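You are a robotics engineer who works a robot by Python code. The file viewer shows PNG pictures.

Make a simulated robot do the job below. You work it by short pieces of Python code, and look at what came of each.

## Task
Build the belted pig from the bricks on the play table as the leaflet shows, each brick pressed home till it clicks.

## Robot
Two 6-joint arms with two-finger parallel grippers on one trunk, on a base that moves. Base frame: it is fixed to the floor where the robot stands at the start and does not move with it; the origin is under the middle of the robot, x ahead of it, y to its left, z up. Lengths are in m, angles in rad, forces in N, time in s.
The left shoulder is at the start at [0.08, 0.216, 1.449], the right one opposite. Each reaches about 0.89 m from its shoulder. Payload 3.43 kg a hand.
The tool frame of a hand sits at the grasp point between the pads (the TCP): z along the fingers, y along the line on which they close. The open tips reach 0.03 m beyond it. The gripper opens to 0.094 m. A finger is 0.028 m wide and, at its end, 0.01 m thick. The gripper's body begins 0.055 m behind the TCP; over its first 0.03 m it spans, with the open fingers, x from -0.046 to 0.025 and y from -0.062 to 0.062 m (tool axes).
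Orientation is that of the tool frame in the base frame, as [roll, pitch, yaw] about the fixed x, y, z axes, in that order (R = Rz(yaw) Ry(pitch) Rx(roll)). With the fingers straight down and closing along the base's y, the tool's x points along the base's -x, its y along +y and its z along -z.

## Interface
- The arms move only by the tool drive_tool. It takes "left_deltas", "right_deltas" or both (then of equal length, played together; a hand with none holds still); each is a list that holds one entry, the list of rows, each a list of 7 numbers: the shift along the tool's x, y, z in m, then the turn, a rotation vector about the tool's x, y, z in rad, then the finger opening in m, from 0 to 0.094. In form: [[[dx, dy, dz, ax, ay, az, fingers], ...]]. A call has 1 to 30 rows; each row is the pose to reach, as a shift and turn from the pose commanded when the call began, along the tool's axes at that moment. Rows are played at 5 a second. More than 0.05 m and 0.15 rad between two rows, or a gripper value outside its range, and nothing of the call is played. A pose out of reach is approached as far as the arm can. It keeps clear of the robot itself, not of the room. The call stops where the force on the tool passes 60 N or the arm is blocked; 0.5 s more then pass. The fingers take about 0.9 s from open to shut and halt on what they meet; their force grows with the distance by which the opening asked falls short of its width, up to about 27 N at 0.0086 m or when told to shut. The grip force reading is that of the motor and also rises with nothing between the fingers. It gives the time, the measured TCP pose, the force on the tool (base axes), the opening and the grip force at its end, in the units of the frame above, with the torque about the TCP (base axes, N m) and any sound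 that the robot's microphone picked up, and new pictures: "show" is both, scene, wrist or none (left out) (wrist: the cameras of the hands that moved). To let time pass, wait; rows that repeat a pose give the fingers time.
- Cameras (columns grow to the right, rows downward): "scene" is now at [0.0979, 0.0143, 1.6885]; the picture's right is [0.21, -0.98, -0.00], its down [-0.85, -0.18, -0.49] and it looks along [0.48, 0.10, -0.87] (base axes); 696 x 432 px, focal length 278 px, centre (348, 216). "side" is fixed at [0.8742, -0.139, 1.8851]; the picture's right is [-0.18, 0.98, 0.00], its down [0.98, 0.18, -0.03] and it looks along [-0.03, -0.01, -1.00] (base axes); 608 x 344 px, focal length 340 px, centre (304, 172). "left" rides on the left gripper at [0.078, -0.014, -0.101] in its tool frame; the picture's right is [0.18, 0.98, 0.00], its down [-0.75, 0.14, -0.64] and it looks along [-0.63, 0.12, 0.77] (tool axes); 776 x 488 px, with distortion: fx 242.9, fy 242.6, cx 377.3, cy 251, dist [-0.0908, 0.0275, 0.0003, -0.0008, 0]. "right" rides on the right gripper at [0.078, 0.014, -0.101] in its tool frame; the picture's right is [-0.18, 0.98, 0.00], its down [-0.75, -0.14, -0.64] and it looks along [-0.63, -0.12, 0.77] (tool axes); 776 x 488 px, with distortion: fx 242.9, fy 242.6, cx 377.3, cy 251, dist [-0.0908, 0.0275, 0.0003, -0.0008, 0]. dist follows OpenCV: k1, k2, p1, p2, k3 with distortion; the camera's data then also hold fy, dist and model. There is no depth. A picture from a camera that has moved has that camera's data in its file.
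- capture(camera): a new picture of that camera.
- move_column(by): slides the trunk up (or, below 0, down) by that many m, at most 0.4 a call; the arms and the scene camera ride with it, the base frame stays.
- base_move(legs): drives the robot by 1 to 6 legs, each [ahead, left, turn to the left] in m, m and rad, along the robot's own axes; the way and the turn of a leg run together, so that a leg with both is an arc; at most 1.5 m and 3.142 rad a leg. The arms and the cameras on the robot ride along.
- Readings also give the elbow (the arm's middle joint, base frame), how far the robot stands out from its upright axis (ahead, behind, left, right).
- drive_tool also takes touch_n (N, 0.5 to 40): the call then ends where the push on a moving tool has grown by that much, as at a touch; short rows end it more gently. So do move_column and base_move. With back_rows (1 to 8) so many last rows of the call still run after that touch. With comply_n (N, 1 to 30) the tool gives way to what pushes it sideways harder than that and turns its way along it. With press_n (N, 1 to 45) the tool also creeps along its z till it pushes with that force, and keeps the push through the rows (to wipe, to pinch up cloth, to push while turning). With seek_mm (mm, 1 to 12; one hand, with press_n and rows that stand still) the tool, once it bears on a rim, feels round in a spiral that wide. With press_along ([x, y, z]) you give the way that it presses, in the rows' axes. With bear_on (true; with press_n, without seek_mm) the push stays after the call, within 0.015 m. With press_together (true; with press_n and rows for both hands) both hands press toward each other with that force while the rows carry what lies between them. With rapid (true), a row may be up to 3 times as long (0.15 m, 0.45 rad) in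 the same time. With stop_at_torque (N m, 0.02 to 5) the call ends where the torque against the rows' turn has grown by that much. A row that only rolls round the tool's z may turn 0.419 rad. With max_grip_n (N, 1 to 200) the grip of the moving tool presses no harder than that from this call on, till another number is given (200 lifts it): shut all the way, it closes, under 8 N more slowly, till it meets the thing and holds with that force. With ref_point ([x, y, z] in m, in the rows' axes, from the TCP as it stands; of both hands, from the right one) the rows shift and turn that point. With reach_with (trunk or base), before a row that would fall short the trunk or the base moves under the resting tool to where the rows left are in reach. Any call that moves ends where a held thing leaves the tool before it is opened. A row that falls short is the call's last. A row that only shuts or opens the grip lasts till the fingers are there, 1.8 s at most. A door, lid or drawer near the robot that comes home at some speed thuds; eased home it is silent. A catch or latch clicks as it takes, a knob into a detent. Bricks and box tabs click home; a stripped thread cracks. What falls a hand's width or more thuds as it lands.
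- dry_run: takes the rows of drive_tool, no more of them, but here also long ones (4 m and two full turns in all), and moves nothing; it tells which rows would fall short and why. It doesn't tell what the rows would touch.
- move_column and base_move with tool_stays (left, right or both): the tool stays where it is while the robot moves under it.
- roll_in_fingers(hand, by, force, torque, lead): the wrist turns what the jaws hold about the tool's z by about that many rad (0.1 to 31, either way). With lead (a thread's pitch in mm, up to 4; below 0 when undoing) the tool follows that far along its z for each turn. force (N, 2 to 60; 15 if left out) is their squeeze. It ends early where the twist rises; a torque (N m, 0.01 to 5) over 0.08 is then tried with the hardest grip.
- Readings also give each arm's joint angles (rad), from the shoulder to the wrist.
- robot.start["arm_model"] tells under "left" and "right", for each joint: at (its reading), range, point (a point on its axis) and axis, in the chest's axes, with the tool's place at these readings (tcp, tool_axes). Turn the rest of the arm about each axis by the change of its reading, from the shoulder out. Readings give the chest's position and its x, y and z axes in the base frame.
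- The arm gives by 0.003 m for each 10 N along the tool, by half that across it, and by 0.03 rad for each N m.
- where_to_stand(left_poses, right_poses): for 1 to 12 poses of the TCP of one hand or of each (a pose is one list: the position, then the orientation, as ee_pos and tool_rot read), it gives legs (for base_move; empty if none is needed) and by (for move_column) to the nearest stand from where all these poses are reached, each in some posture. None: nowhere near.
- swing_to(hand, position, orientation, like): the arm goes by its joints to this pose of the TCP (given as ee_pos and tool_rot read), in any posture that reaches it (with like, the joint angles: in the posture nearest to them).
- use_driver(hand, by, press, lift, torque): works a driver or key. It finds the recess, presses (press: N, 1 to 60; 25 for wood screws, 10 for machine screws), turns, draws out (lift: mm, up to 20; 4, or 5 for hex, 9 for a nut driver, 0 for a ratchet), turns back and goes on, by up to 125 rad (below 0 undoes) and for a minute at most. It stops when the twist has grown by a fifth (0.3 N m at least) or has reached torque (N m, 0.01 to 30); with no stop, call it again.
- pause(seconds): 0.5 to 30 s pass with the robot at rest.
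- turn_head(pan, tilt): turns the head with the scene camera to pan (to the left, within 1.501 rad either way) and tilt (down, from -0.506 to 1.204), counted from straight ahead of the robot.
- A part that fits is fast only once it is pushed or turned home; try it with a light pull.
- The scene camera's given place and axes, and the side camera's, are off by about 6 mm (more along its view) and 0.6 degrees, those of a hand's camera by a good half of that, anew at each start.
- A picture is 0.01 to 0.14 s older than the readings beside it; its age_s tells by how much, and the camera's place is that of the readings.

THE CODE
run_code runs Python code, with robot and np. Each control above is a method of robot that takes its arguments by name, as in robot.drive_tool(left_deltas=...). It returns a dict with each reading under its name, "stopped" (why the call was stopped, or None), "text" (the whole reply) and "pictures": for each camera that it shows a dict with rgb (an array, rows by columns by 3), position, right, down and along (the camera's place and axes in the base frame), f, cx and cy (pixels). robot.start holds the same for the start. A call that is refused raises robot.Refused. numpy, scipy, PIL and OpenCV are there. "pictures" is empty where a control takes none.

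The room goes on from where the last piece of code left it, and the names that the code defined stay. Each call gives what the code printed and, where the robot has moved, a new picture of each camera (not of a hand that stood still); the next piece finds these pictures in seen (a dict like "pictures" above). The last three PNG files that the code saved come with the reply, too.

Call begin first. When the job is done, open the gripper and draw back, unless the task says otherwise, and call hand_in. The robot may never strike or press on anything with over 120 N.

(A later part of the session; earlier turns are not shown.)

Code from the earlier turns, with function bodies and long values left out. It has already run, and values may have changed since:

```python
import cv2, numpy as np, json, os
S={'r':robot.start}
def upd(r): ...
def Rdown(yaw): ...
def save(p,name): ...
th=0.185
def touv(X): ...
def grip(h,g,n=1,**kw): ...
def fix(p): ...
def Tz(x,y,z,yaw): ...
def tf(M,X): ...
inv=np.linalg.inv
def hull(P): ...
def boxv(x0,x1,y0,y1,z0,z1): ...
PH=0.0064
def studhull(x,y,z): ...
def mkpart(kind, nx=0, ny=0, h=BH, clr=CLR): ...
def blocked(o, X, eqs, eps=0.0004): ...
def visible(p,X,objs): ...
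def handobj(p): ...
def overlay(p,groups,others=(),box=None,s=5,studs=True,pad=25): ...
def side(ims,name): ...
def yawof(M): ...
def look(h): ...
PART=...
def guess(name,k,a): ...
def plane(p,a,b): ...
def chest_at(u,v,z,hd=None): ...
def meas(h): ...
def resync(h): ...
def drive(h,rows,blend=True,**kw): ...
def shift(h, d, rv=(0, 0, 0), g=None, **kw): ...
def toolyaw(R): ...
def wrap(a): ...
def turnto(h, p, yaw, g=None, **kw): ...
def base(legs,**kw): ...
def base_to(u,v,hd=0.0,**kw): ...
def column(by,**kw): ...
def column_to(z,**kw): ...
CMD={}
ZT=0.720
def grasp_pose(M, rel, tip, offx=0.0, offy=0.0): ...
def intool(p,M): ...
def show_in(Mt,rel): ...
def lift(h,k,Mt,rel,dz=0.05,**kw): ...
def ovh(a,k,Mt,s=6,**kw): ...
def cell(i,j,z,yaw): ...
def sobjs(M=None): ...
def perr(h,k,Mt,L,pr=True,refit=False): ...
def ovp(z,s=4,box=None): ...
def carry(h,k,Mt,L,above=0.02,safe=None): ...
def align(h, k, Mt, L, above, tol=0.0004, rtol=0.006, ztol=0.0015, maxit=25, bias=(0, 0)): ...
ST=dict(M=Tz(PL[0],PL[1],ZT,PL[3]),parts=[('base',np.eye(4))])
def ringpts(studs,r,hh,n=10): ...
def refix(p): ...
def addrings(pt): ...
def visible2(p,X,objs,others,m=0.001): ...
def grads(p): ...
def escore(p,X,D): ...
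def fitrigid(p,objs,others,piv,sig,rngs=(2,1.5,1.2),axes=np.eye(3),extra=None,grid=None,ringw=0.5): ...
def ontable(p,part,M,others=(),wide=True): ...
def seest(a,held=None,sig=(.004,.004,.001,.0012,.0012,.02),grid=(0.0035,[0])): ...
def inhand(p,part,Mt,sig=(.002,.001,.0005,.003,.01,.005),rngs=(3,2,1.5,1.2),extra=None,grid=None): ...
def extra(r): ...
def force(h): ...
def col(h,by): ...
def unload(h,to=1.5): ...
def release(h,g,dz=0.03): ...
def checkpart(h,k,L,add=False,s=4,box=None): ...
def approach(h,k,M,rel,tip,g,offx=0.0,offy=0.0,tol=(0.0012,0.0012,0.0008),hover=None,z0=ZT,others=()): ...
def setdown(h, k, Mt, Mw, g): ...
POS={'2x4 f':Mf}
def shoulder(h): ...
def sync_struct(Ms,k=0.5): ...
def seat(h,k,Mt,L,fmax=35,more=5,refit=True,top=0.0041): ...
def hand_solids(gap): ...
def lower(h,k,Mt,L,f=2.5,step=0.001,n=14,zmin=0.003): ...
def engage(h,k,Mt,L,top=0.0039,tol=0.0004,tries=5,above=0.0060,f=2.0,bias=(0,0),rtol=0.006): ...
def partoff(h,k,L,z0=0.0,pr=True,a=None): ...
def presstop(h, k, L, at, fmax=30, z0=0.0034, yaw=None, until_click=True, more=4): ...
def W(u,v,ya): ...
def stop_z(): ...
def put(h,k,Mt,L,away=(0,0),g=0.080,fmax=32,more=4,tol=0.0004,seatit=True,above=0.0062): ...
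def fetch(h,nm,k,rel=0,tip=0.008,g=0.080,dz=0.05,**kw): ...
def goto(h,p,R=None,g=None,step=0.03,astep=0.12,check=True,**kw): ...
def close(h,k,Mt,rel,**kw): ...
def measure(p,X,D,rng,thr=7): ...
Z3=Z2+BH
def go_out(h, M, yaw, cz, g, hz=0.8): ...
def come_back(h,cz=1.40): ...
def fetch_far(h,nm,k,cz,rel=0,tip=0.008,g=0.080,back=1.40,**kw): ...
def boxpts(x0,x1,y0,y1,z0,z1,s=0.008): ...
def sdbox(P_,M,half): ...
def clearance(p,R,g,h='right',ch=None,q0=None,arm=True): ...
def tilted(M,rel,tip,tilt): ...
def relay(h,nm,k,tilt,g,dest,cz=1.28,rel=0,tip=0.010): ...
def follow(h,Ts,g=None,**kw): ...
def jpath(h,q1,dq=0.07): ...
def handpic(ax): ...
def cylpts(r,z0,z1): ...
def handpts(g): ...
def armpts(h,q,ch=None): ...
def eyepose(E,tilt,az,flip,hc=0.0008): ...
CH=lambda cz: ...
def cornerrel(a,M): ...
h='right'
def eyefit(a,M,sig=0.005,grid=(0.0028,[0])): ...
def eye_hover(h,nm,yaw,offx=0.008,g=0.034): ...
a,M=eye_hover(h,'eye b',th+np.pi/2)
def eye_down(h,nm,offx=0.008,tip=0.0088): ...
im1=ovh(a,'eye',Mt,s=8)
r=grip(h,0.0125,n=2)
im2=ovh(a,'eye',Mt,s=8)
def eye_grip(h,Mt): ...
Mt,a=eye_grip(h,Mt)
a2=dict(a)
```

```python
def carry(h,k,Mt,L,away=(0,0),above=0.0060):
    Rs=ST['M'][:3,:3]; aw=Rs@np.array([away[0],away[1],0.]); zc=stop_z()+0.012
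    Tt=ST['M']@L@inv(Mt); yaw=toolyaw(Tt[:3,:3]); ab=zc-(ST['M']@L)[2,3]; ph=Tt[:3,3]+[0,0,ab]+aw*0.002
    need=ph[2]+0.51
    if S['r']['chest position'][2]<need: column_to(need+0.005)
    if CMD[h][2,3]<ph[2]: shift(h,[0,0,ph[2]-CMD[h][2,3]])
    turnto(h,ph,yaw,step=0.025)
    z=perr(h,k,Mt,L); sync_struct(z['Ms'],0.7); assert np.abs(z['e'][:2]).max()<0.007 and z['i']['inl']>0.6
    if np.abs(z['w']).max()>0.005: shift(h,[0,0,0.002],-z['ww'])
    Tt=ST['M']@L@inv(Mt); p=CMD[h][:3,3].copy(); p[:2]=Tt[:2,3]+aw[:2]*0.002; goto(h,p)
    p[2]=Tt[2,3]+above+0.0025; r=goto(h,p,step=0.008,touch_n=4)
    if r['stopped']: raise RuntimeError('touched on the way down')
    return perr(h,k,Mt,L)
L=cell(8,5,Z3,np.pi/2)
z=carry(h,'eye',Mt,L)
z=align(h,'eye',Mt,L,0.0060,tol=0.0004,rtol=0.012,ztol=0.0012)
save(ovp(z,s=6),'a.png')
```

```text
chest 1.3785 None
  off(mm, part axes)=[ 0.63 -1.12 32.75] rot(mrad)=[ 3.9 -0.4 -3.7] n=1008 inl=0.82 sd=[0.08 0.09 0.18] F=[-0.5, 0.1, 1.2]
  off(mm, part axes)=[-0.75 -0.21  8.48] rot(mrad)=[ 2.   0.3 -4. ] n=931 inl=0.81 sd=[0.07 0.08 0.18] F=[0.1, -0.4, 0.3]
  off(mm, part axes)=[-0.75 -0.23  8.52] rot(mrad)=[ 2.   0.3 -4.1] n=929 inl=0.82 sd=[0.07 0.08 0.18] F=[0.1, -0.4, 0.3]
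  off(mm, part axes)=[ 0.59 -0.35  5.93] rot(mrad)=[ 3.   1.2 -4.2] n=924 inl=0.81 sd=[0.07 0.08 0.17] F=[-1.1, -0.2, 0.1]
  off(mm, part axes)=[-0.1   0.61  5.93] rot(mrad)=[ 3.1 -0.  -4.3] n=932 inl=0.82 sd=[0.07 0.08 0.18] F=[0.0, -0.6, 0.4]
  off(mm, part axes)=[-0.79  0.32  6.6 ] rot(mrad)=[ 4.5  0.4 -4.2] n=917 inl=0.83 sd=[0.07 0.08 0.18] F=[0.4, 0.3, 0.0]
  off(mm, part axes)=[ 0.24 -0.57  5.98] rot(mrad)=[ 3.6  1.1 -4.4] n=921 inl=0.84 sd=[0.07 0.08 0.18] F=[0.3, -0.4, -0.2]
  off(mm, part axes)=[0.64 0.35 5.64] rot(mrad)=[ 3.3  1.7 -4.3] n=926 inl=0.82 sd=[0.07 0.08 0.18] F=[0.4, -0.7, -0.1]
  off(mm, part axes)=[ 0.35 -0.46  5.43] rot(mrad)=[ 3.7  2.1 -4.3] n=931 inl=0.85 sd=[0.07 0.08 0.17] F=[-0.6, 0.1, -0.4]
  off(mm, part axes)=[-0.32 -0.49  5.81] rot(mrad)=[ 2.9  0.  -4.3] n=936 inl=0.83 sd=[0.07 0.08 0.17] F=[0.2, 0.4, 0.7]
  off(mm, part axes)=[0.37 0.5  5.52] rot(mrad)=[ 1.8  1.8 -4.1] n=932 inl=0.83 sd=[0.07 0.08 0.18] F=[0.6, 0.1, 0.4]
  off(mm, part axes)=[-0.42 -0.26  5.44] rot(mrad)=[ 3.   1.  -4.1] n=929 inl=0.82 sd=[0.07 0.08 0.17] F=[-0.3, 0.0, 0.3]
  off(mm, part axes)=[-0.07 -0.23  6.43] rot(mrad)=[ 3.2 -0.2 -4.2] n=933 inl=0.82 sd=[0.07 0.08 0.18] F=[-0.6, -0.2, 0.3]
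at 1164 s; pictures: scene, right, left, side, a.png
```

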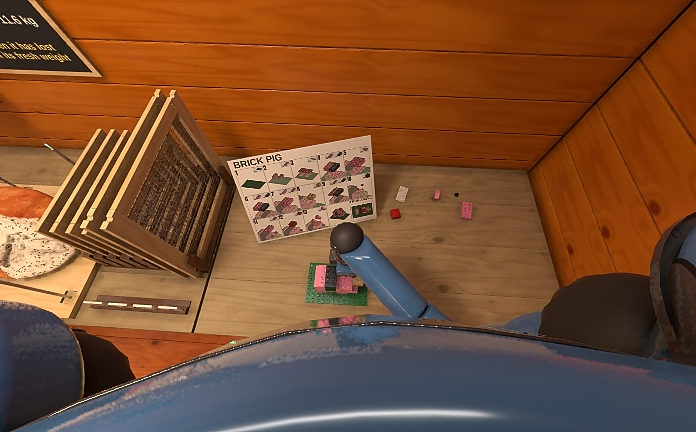

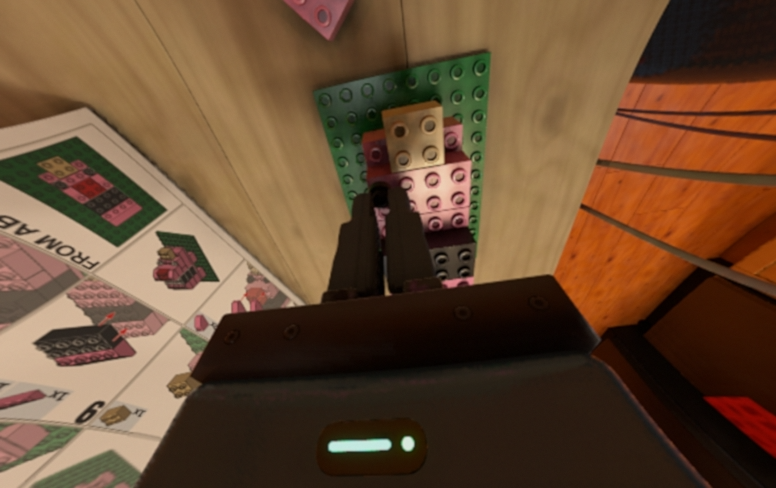

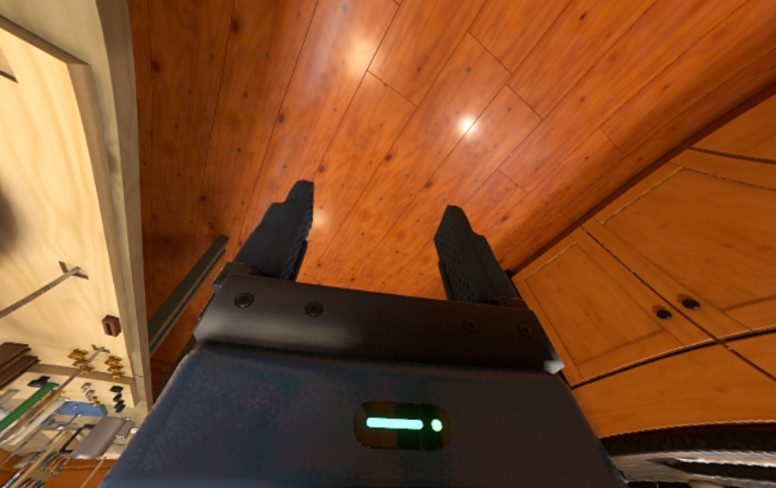

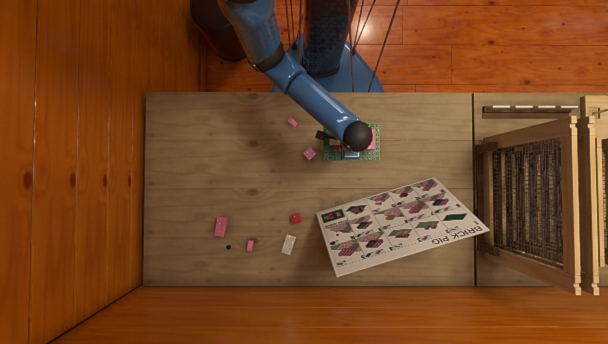

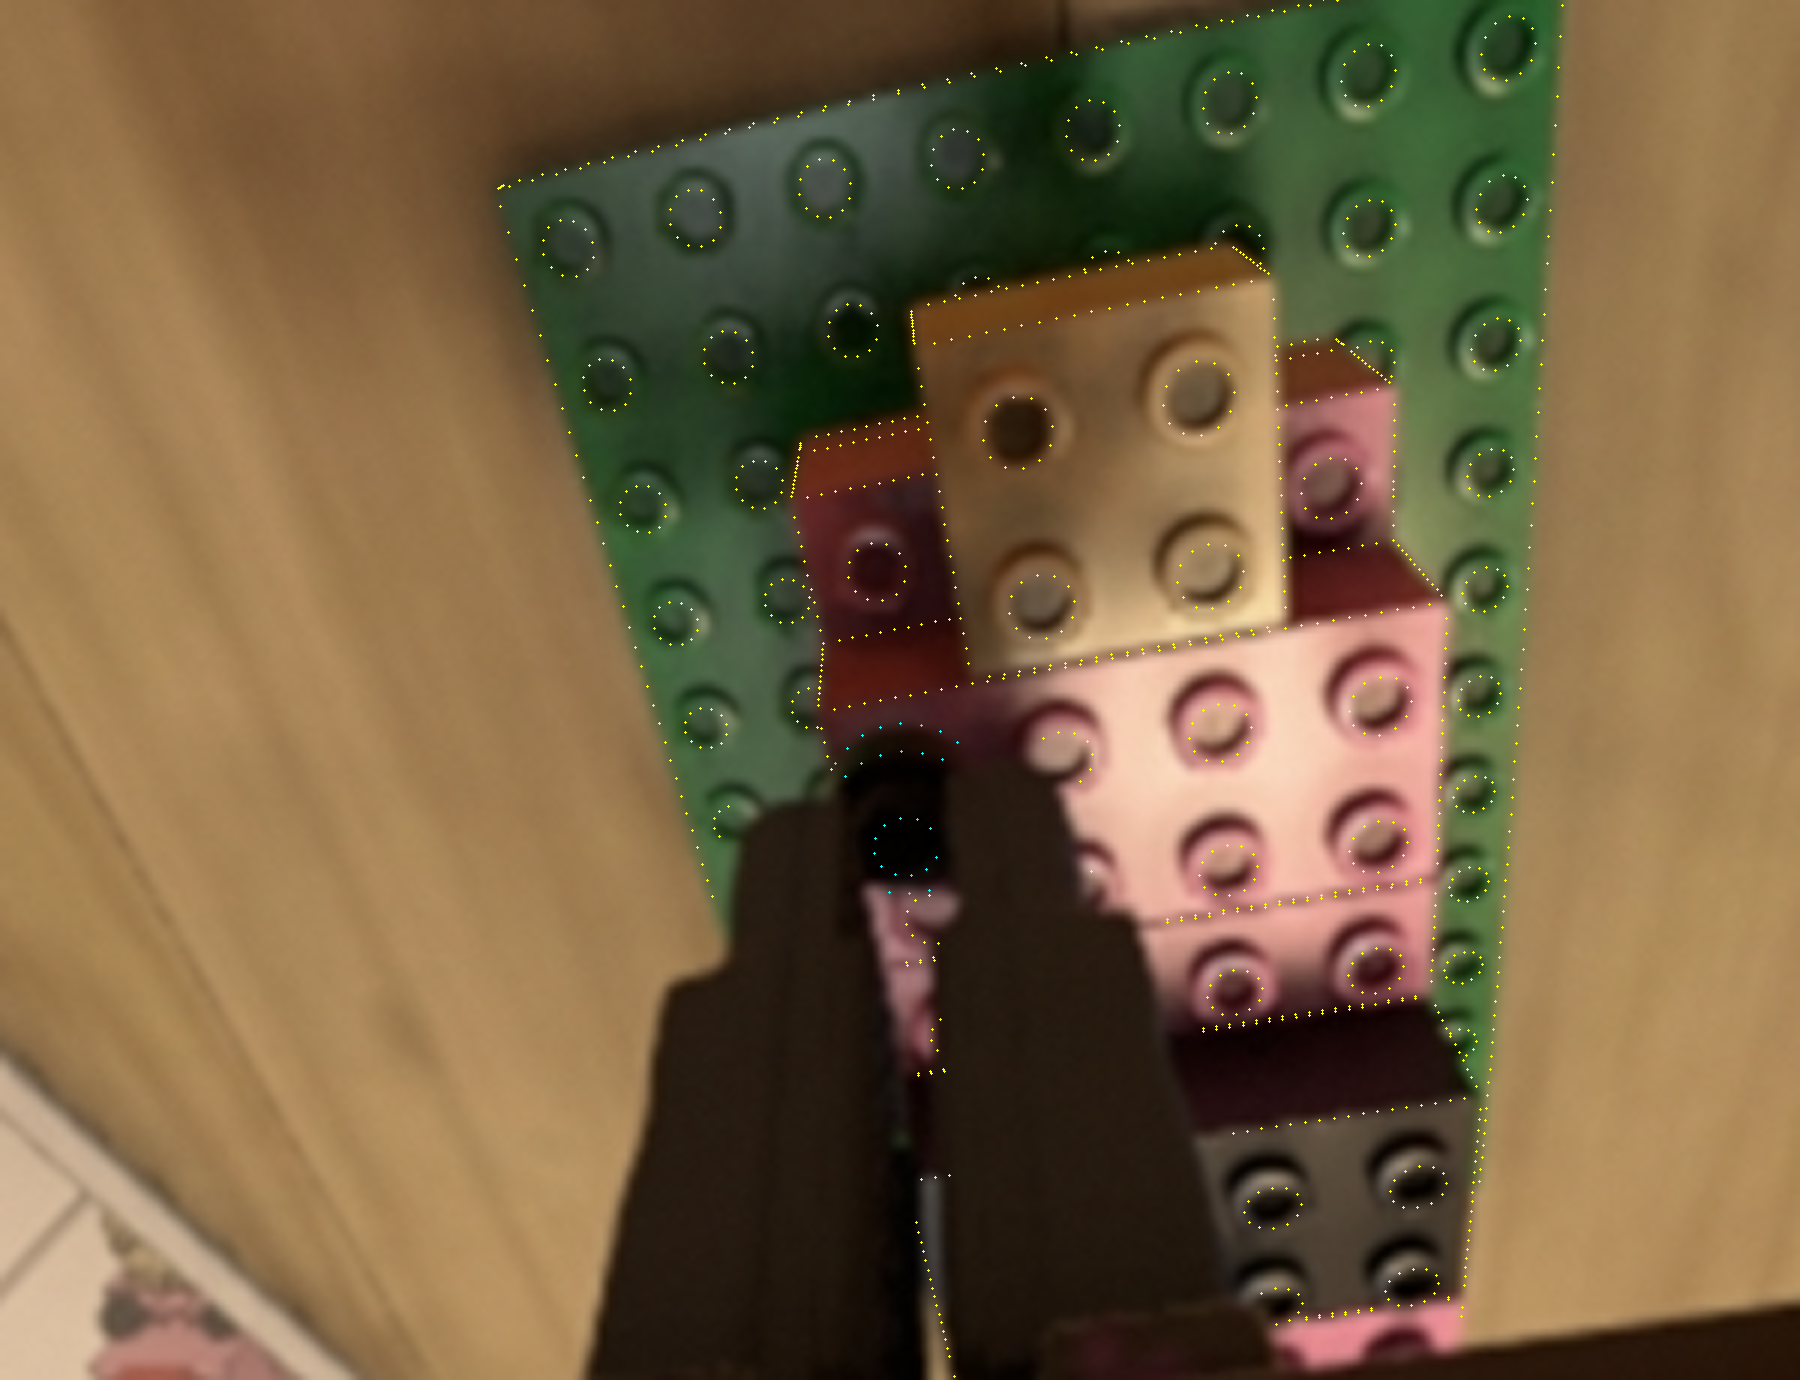

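```python
def eye_seat(h,Mt,L,fmax=9):
    clicks=0
    for n in range(16):
        F,hd=col(h,-0.001); clicks+=bool(hd); print('   F',F,hd,end=''); z=perr(h,'eye',Mt,L)
        if clicks or F[2]>fmax: break
        if F[2]>2.5 and z['e'][2]>0.0039: print('on top'); break
    return clicks,z
clicks,z=eye_seat(h,Mt,L)
print(clicks)
```

```text
F [-0.16  0.    0.56] None  off(mm, part axes)=[ 0.11 -0.23  5.03] rot(mrad)=[ 3.   0.5 -4.3] n=933 inl=0.83 sd=[0.07 0.08 0.17] F=[0.6, 0.7, 0.0]
   F [0.27 0.02 0.12] None  off(mm, part axes)=[-0.02  0.04  3.76] rot(mrad)=[ 2.8  1.9 -5.8] n=922 inl=0.83 sd=[0.07 0.08 0.17] F=[-0.4, -0.7, -0.9]
   F [ 0.12 -0.39  0.31] None  off(mm, part axes)=[-0.01  0.04  3.64] rot(mrad)=[ 2.7  2.2 -5.8] n=914 inl=0.83 sd=[0.07 0.08 0.18] F=[-0.2, -0.4, 1.2]
   F [ 0.18 -0.54  2.1 ] None  off(mm, part axes)=[-0.05  0.07  2.9 ] rot(mrad)=[ 2.1  1.4 -6. ] n=914 inl=0.83 sd=[0.07 0.08 0.17] F=[-0.2, -0.8, 1.2]
   F [ 0.24 -0.52  3.12] None  off(mm, part axes)=[-0.08  0.09  1.82] rot(mrad)=[ 1.8  1.2 -6. ] n=910 inl=0.83 sd=[0.07 0.08 0.17] F=[0.0, -0.3, 3.2]
   F [ 0.18 -0.41  2.18] None  off(mm, part axes)=[-0.05  0.04  0.66] rot(mrad)=[ 3.1  1.1 -5.8] n=912 inl=0.85 sd=[0.06 0.07 0.17] F=[0.6, -0.2, 1.7]
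   F [-0.02 -0.29  3.39] None  off(mm, part axes)=[-0.06  0.04  0.58] rot(mrad)=[ 2.9  1.2 -5.7] n=914 inl=0.83 sd=[0.07 0.08 0.17] F=[0.4, -0.5, 3.5]
   heard: click
   F [ 0.89 -0.39  4.37] click  off(mm, part axes)=[-0.05 -0.02  0.28] rot(mrad)=[ 0.7  1.6 -6.2] n=912 inl=0.83 sd=[0.07 0.08 0.17] F=[-0.1, -0.2, 4.2]
1
at 1173 s; pictures: scene, right, left, side
```

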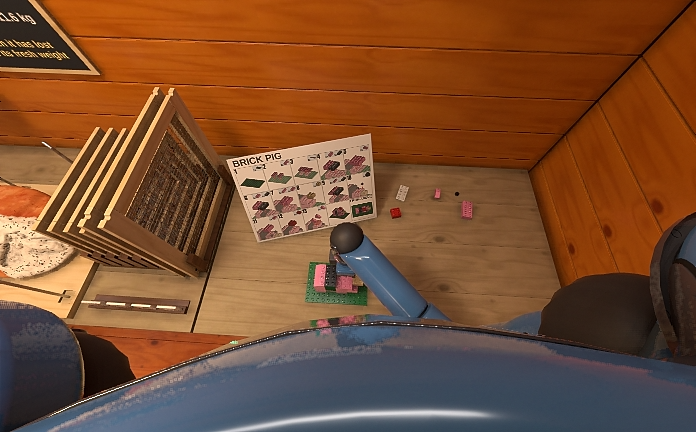

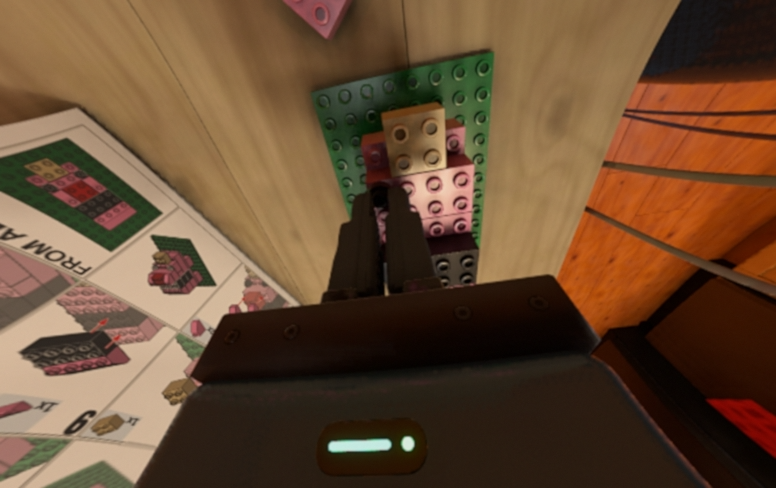

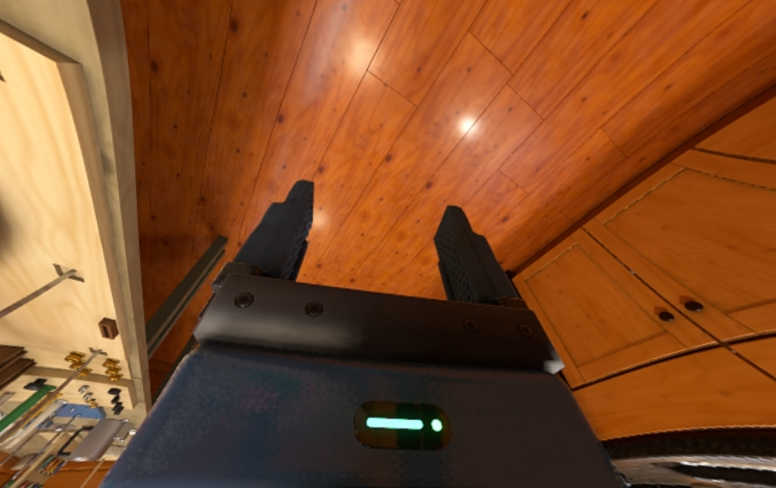

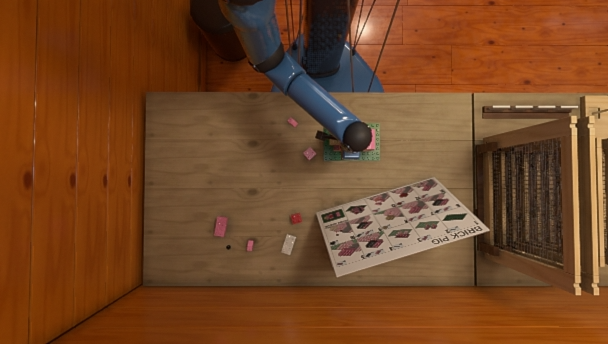

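```python
def eye_release(h,L):
    F,hd=col(h,-0.0015); print(F,hd); z=perr(h,'eye',Mt,L)
    unload(h); r=grip(h,0.016,n=2); print(r[h+'_finger_gap'],r[h+'_wrist_force']); column(0.012); grip(h,0.05); column(0.02)
    im,Ms=checkpart(h,'eye',L,add=True); sync_struct(Ms); return im
im=eye_release(h,L); save(im,'a.png'); print(len(ST['parts']))
```

```text
[ 0.24 -1.05  8.04] None
  off(mm, part axes)=[-0.03 -0.01  0.14] rot(mrad)=[ 0.8  3.1 -6.2] n=907 inl=0.83 sd=[0.07 0.08 0.17] F=[0.6, -1.1, 8.3]
0.0157 [0.9, 0.0, 0.7]
  placed off(mm) [ 0.11  0.06 -0.13] rot [ 0.6  0.7 -0. ] 40 0.78 sd [0.26 0.69 1.7 ] | plate moved [ 0.6 -0.7  0.6] 1.0 1111 0.83
17
at 1182 s; pictures: scene, right, left, side, a.png
```

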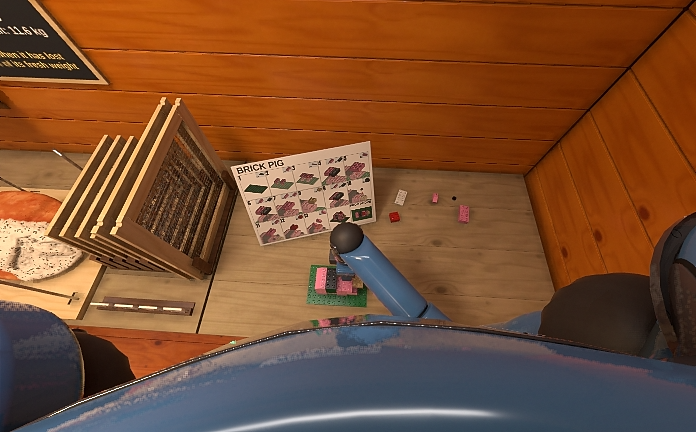

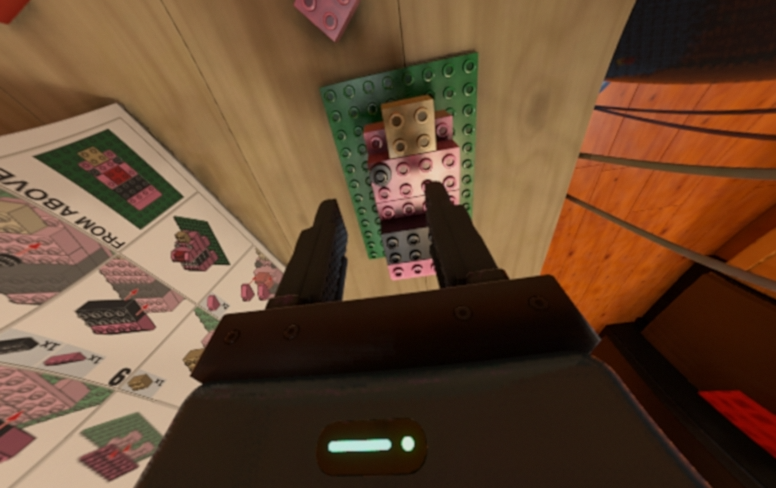

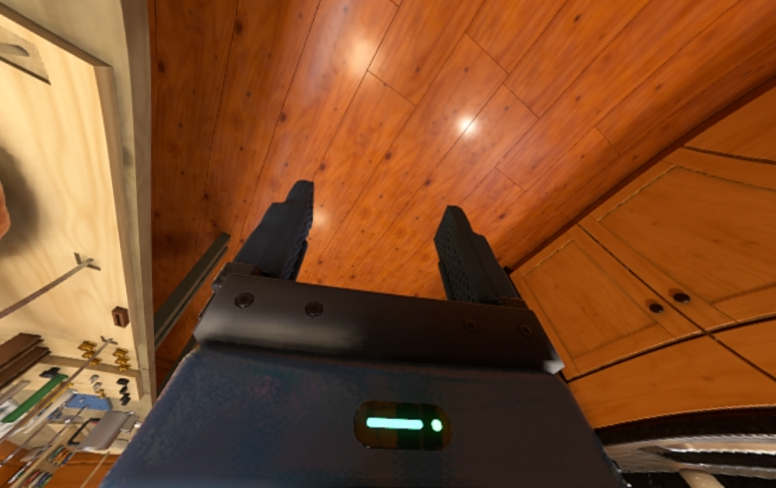

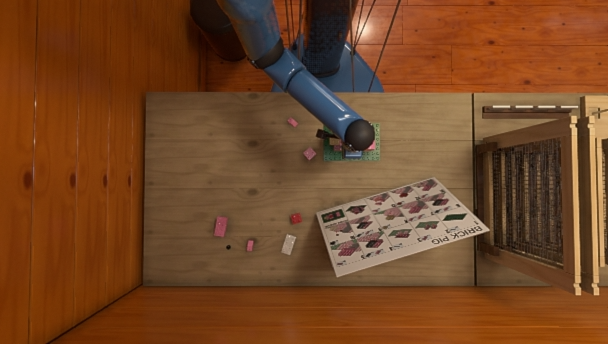

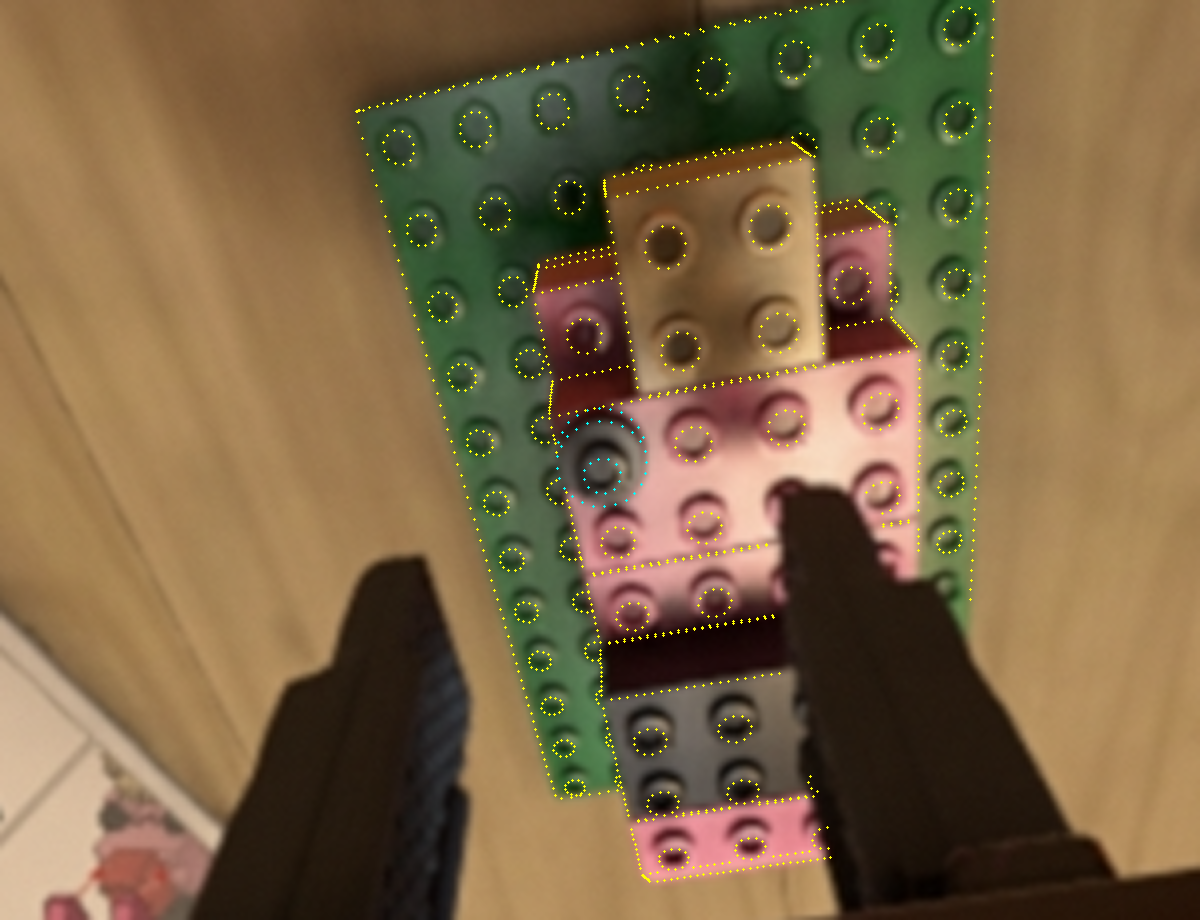

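```python
go_out(h,POS['eye a'],th+np.pi/2,1.27,0.034)
a,M=eye_hover(h,'eye a',th+np.pi/2)
save(overlay(a,[([(PART['eye'],M)],(0,255,255))],[handobj(a)],s=8),'a.png')
```

```text
chest 1.2725 None
[ 1.0464 -0.5483  0.72  ] 36 45 0.89 in tool: xyz=[ 8.03 -0.33 62.69] rot(mrad)=[ 2.4 -1.   0.1]
at 1190 s; pictures: scene, right, left, side, a.png
```

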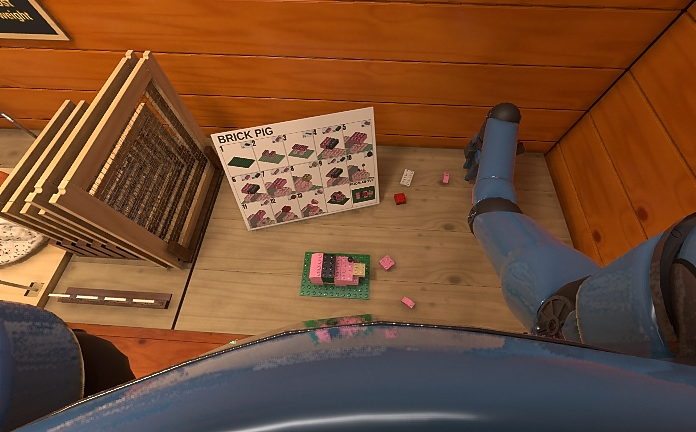

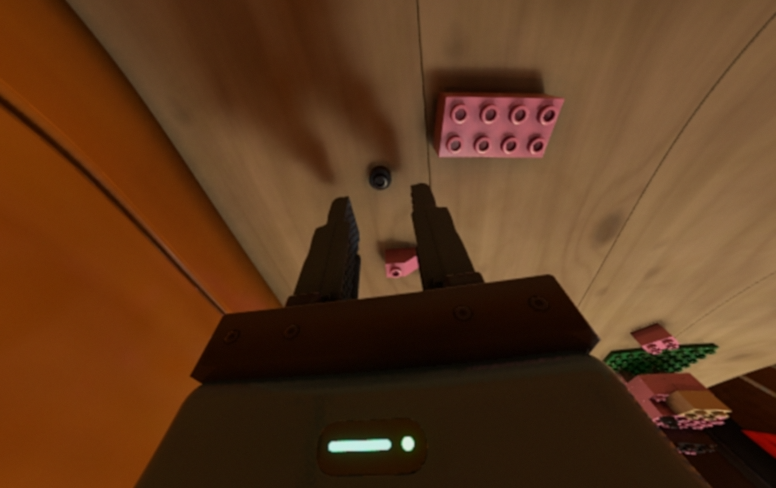

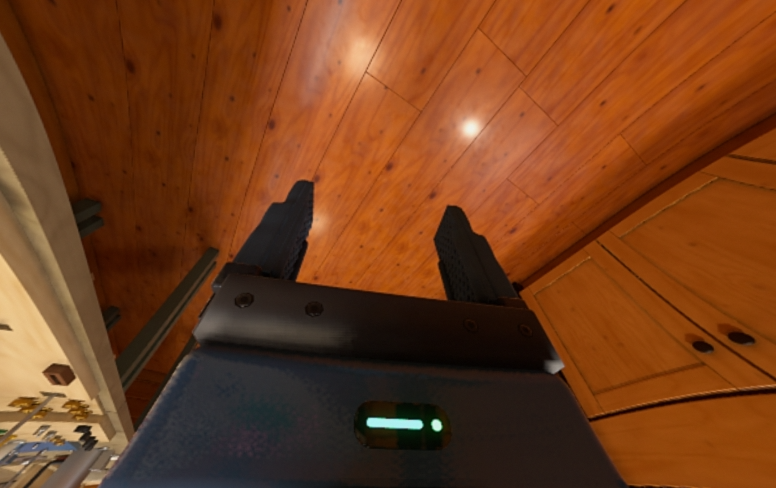

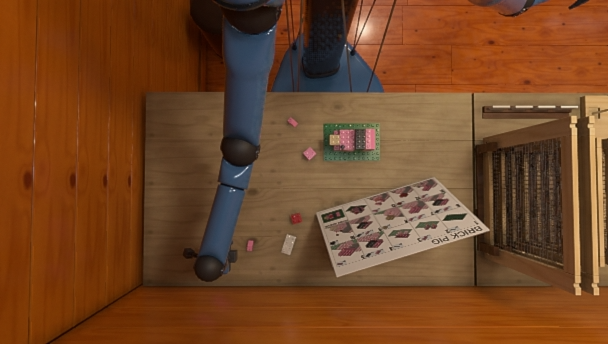

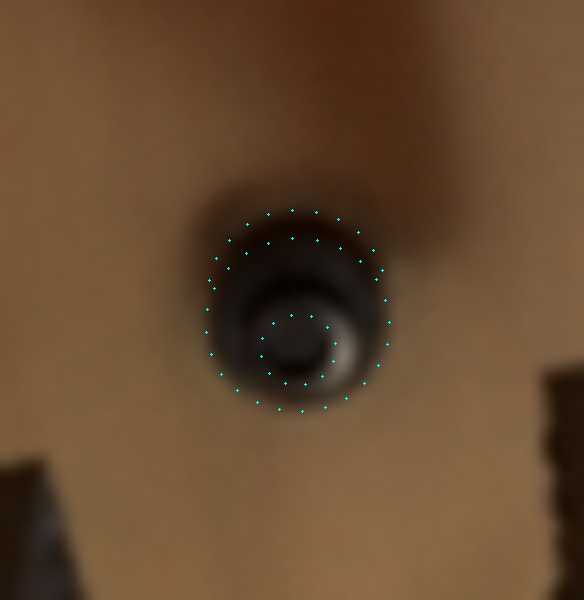

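```python
grip(h,0.027,n=2)
a,Mt=eye_down(h,'eye a')
im1=ovh(a,'eye',Mt,s=6)
r=grip(h,0.0125,n=2); print(r[h+'_finger_gap'],r[h+'_wrist_force'])
Mt,a=eye_grip(h,Mt)
a2=dict(a); a2['rgb']=(255*(a['rgb']/255.)**0.55).astype(np.uint8)
side([im1,ovh(a2,'eye',Mt,s=6)],'a.png')
```

```text
in tool: xyz=[ 7.3  -0.76 39.14] rot(mrad)=[ 4.3 -1.2  0.2] 35 0.83
   in tool: xyz=[ 7.52 -0.69 38.74] rot(mrad)=[ 4.7 -1.2  0.2] 31 0.97
   in tool: xyz=[ 7.65 -0.58 39.34] rot(mrad)=[ 4.4 -1.3  0.3] 36 0.89
0.0127 [-0.6, 0.6, -0.4]
 F [0.21 0.03 0.08] F [ 0.65 -0.26  0.07] F [-0.11  0.1   0.13] F [-0.54 -0.19  0.27] F [ 0.24 -0.12  0.05] F [ 1.14 -0.68  2.93] tcp z 0.005900000000000044
 gap 0.0086 16.4 [-0.6, 0.2, 1.0]
in tool: xyz=[ 7.98 -0.   36.61] rot(mrad)=[ 0. -0.  0.] 14 1.0 [0.286  0.2515 0.2977] gap 0.0082
at 1207 s; pictures: scene, right, left, side, a.png
```

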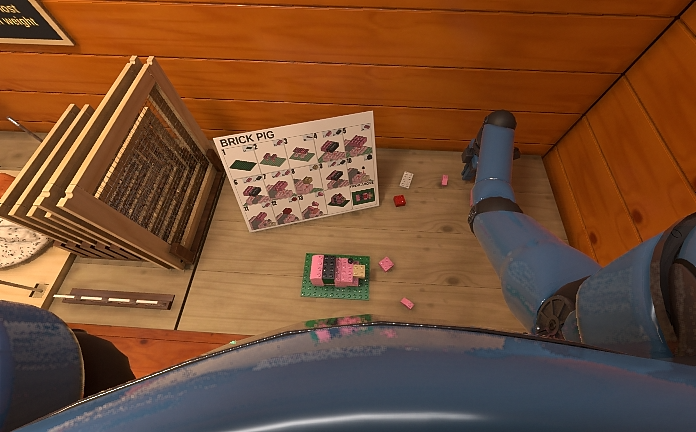

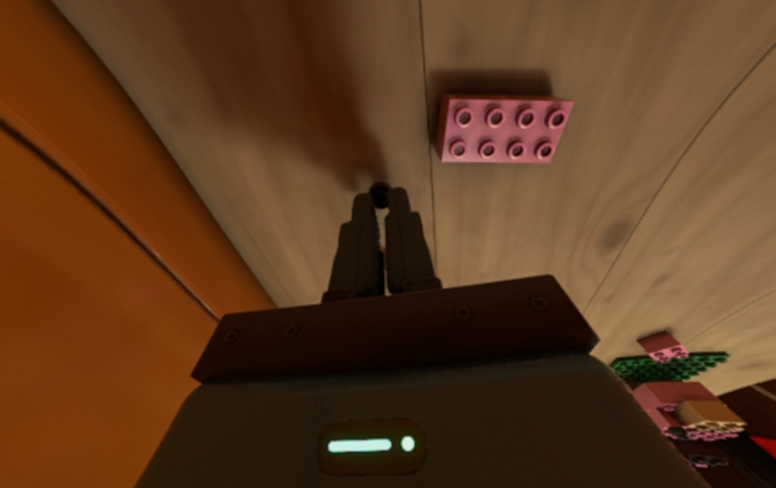

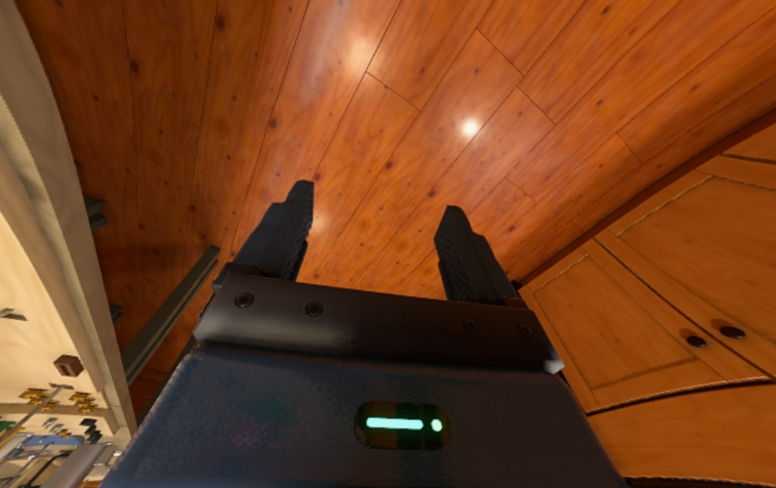

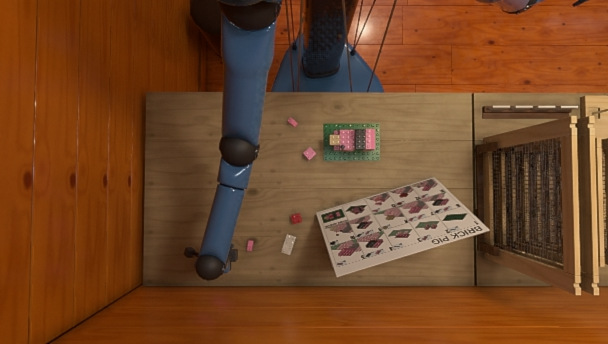

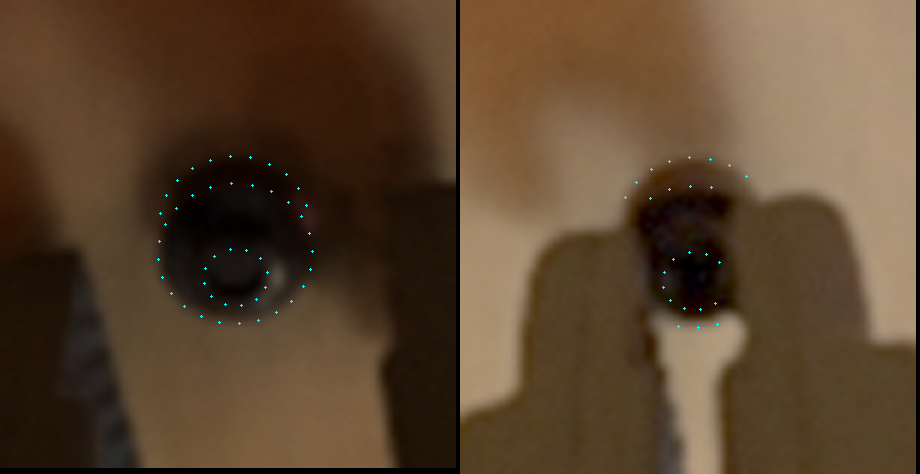

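```python
come_back(h,1.385)
L=cell(8,2,Z3,np.pi/2)
z=carry(h,'eye',Mt,L)
z=align(h,'eye',Mt,L,0.0060,tol=0.0004,rtol=0.012,ztol=0.0012)
save(ovp(z,s=4),'a.png')
clicks,z=eye_seat(h,Mt,L); print(clicks)
```

```text
chest 1.3863 None
  off(mm, part axes)=[-1.26  1.51 36.18] rot(mrad)=[-2.3  3.2 -1.4] n=1035 inl=0.77 sd=[0.09 0.11 0.23] F=[0.8, 0.3, 0.1]
  off(mm, part axes)=[-0.59 -0.    9.38] rot(mrad)=[-0.5 -3.2 -1.7] n=932 inl=0.82 sd=[0.07 0.09 0.2 ] F=[-0.6, 0.4, -0.1]
  off(mm, part axes)=[-0.59 -0.01  9.37] rot(mrad)=[-0.5 -3.3 -1.7] n=936 inl=0.81 sd=[0.07 0.09 0.2 ] F=[-0.6, 0.4, -0.1]
  off(mm, part axes)=[-0.32 -0.14  6.03] rot(mrad)=[-1.2 -3.5 -2.1] n=930 inl=0.83 sd=[0.06 0.09 0.19] F=[0.5, 0.9, 0.0]
   F [ 0.37  0.13 -0.44] None  off(mm, part axes)=[-0.2  -0.2   5.03] rot(mrad)=[-0.6 -4.2 -2.3] n=936 inl=0.81 sd=[0.06 0.09 0.19] F=[0.9, -0.5, -0.3]
   F [-0.15  0.29  0.  ] None  off(mm, part axes)=[-0.06 -0.16  3.92] rot(mrad)=[-1.8 -5.2 -2.1] n=931 inl=0.82 sd=[0.06 0.09 0.19] F=[0.3, 0.1, 0.1]
   F [ 0.13 -0.13 -0.09] None  off(mm, part axes)=[0.03 0.09 3.64] rot(mrad)=[-1.8 -4.7 -3.6] n=909 inl=0.82 sd=[0.06 0.09 0.19] F=[-0.3, -0.2, -0.7]
   F [ 0.67 -0.47  1.95] None  off(mm, part axes)=[0.03 0.1  2.92] rot(mrad)=[-2.4 -4.7 -3.7] n=922 inl=0.81 sd=[0.06 0.09 0.19] F=[0.2, -0.8, 1.0]
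   F [ 0.19 -0.83  3.08] None  off(mm, part axes)=[0.04 0.1  2.71] rot(mrad)=[-2.6 -4.4 -3.7] n=918 inl=0.80 sd=[0.06 0.09 0.19] F=[0.2, -0.4, 3.4]
   F [-0.09 -0.64  2.12] None  off(mm, part axes)=[0.05 0.27 1.24] rot(mrad)=[-1.3 -3.7 -3.4] n=910 inl=0.83 sd=[0.06 0.09 0.19] F=[-0.3, -1.4, 1.7]
   F [-0.19 -0.63  3.15] None  off(mm, part axes)=[0.07 0.18 1.14] rot(mrad)=[-1.9 -3.3 -3.6] n=906 inl=0.82 sd=[0.06 0.08 0.18] F=[1.1, 0.0, 4.3]
   heard: click
   F [ 0.   -0.31  3.48] click  off(mm, part axes)=[ 0.09  0.18 -0.04] rot(mrad)=[-2.1 -3.2 -3.3] n=897 inl=0.81 sd=[0.06 0.08 0.18] F=[0.9, -0.7, 3.9]
1
at 1226 s; pictures: scene, right, left, side, a.png
```

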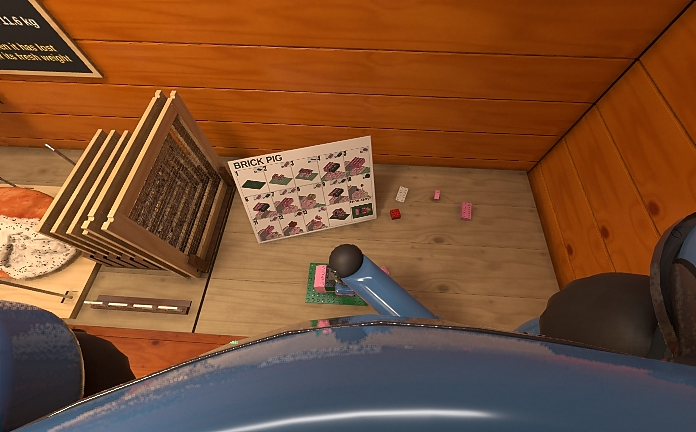

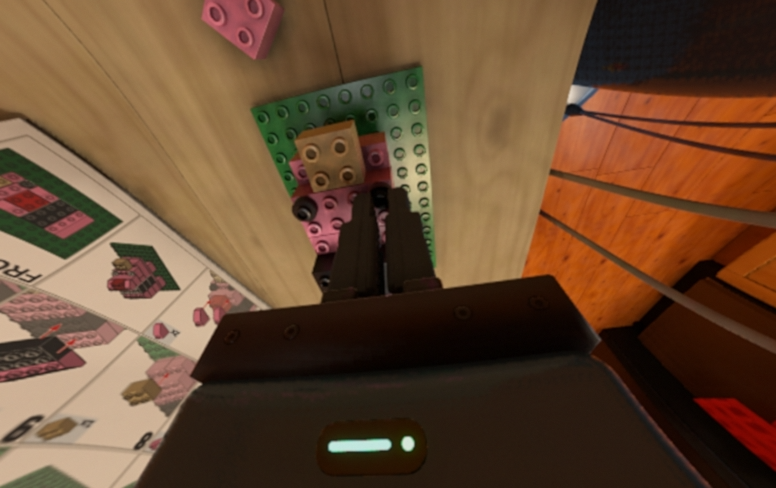

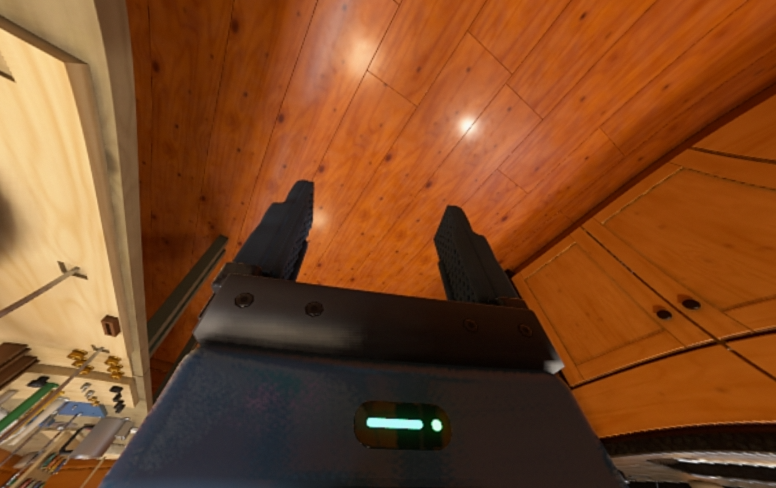

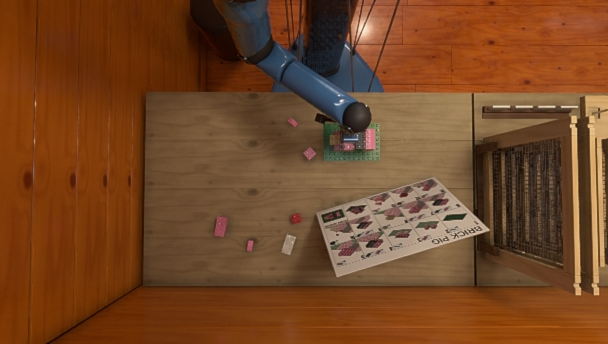

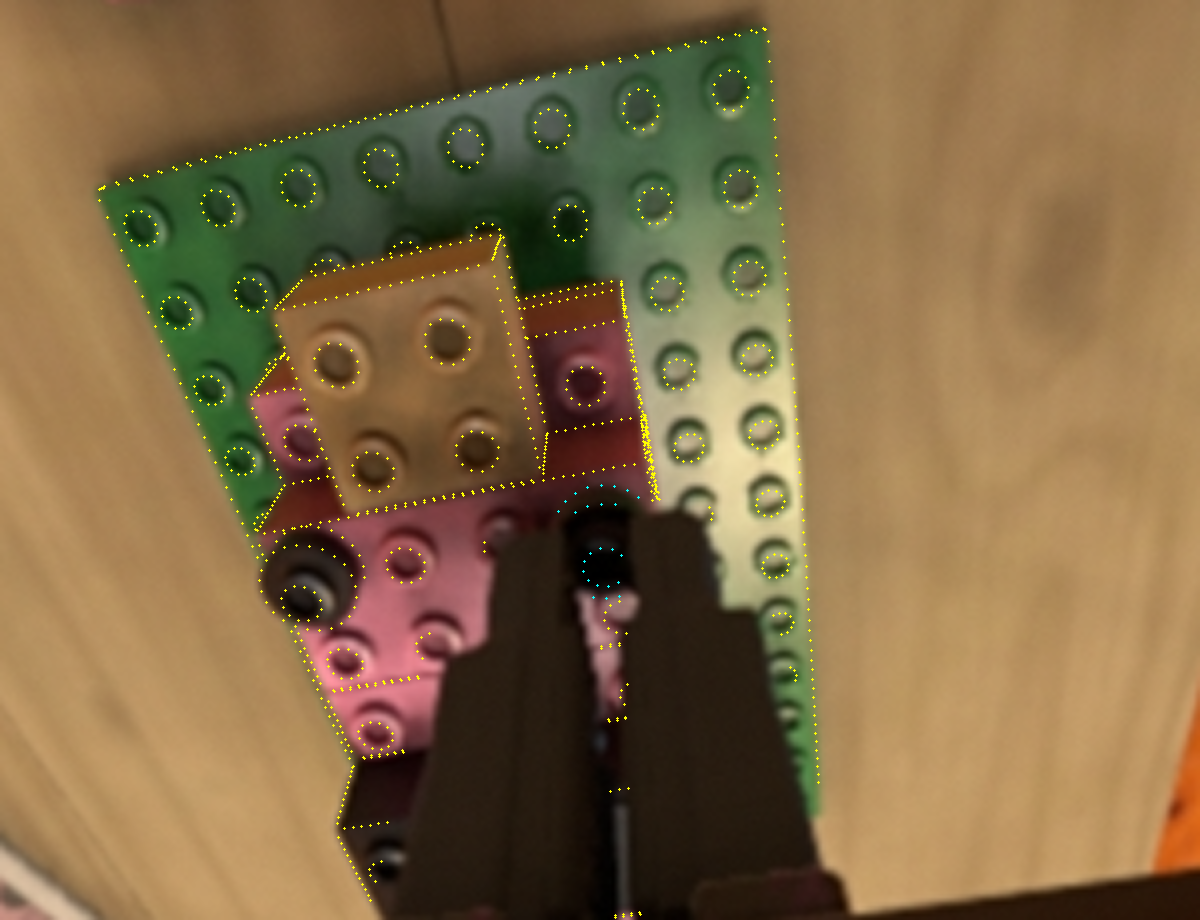

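```python
im=eye_release(h,L); print(len(ST['parts']))
Mt,c=fetch_far(h,'2x4 d','b24',1.30,offx=-0.001)
side([im,ovh(c,'b24',Mt,s=4)],'a.png')
```

```text
[-0.23 -1.57  7.64] None
  off(mm, part axes)=[ 0.15  0.11 -0.38] rot(mrad)=[-2.3 -2.3 -3.4] n=901 inl=0.83 sd=[0.06 0.08 0.18] F=[-1.0, -1.4, 8.1]
0.0165 [0.3, 0.7, 0.9]
  placed off(mm) [ 0.04 -0.13 -0.19] rot [ 0.5  0.8 -0. ] 41 0.83 sd [0.23 0.67 1.64] | plate moved [-0.8  0.4 -0.1] -1.7 1783 0.74
18
chest 1.3007 None
 hover fit [ 0.9762 -0.5717  0.7195] 1.401 256 0.94
   in tool: xyz=[-1.05 -0.13 36.56] rot(mrad)=[-0.4  4.  -3.3] 247 0.96
   in tool: xyz=[-1.75  0.25 38.18] rot(mrad)=[ 0.1  3.6 -4.5] 248 0.95
 gap 0.0628 grip 27.4 F [-0.3, -0.5, 0.0] in tool: xyz=[-1.09  0.04 38.42] rot(mrad)=[0.  3.3 0.1] 196 0.86
 lifted gap 0.0628 in tool: xyz=[-1.17 -0.01 38.56] rot(mrad)=[0.  3.1 0.9] 198 0.95 [0.18 0.15 0.3  1.95 1.94 2.93]
chest 1.4001 None
at 1250 s; pictures: scene, right, left, side, a.png
```

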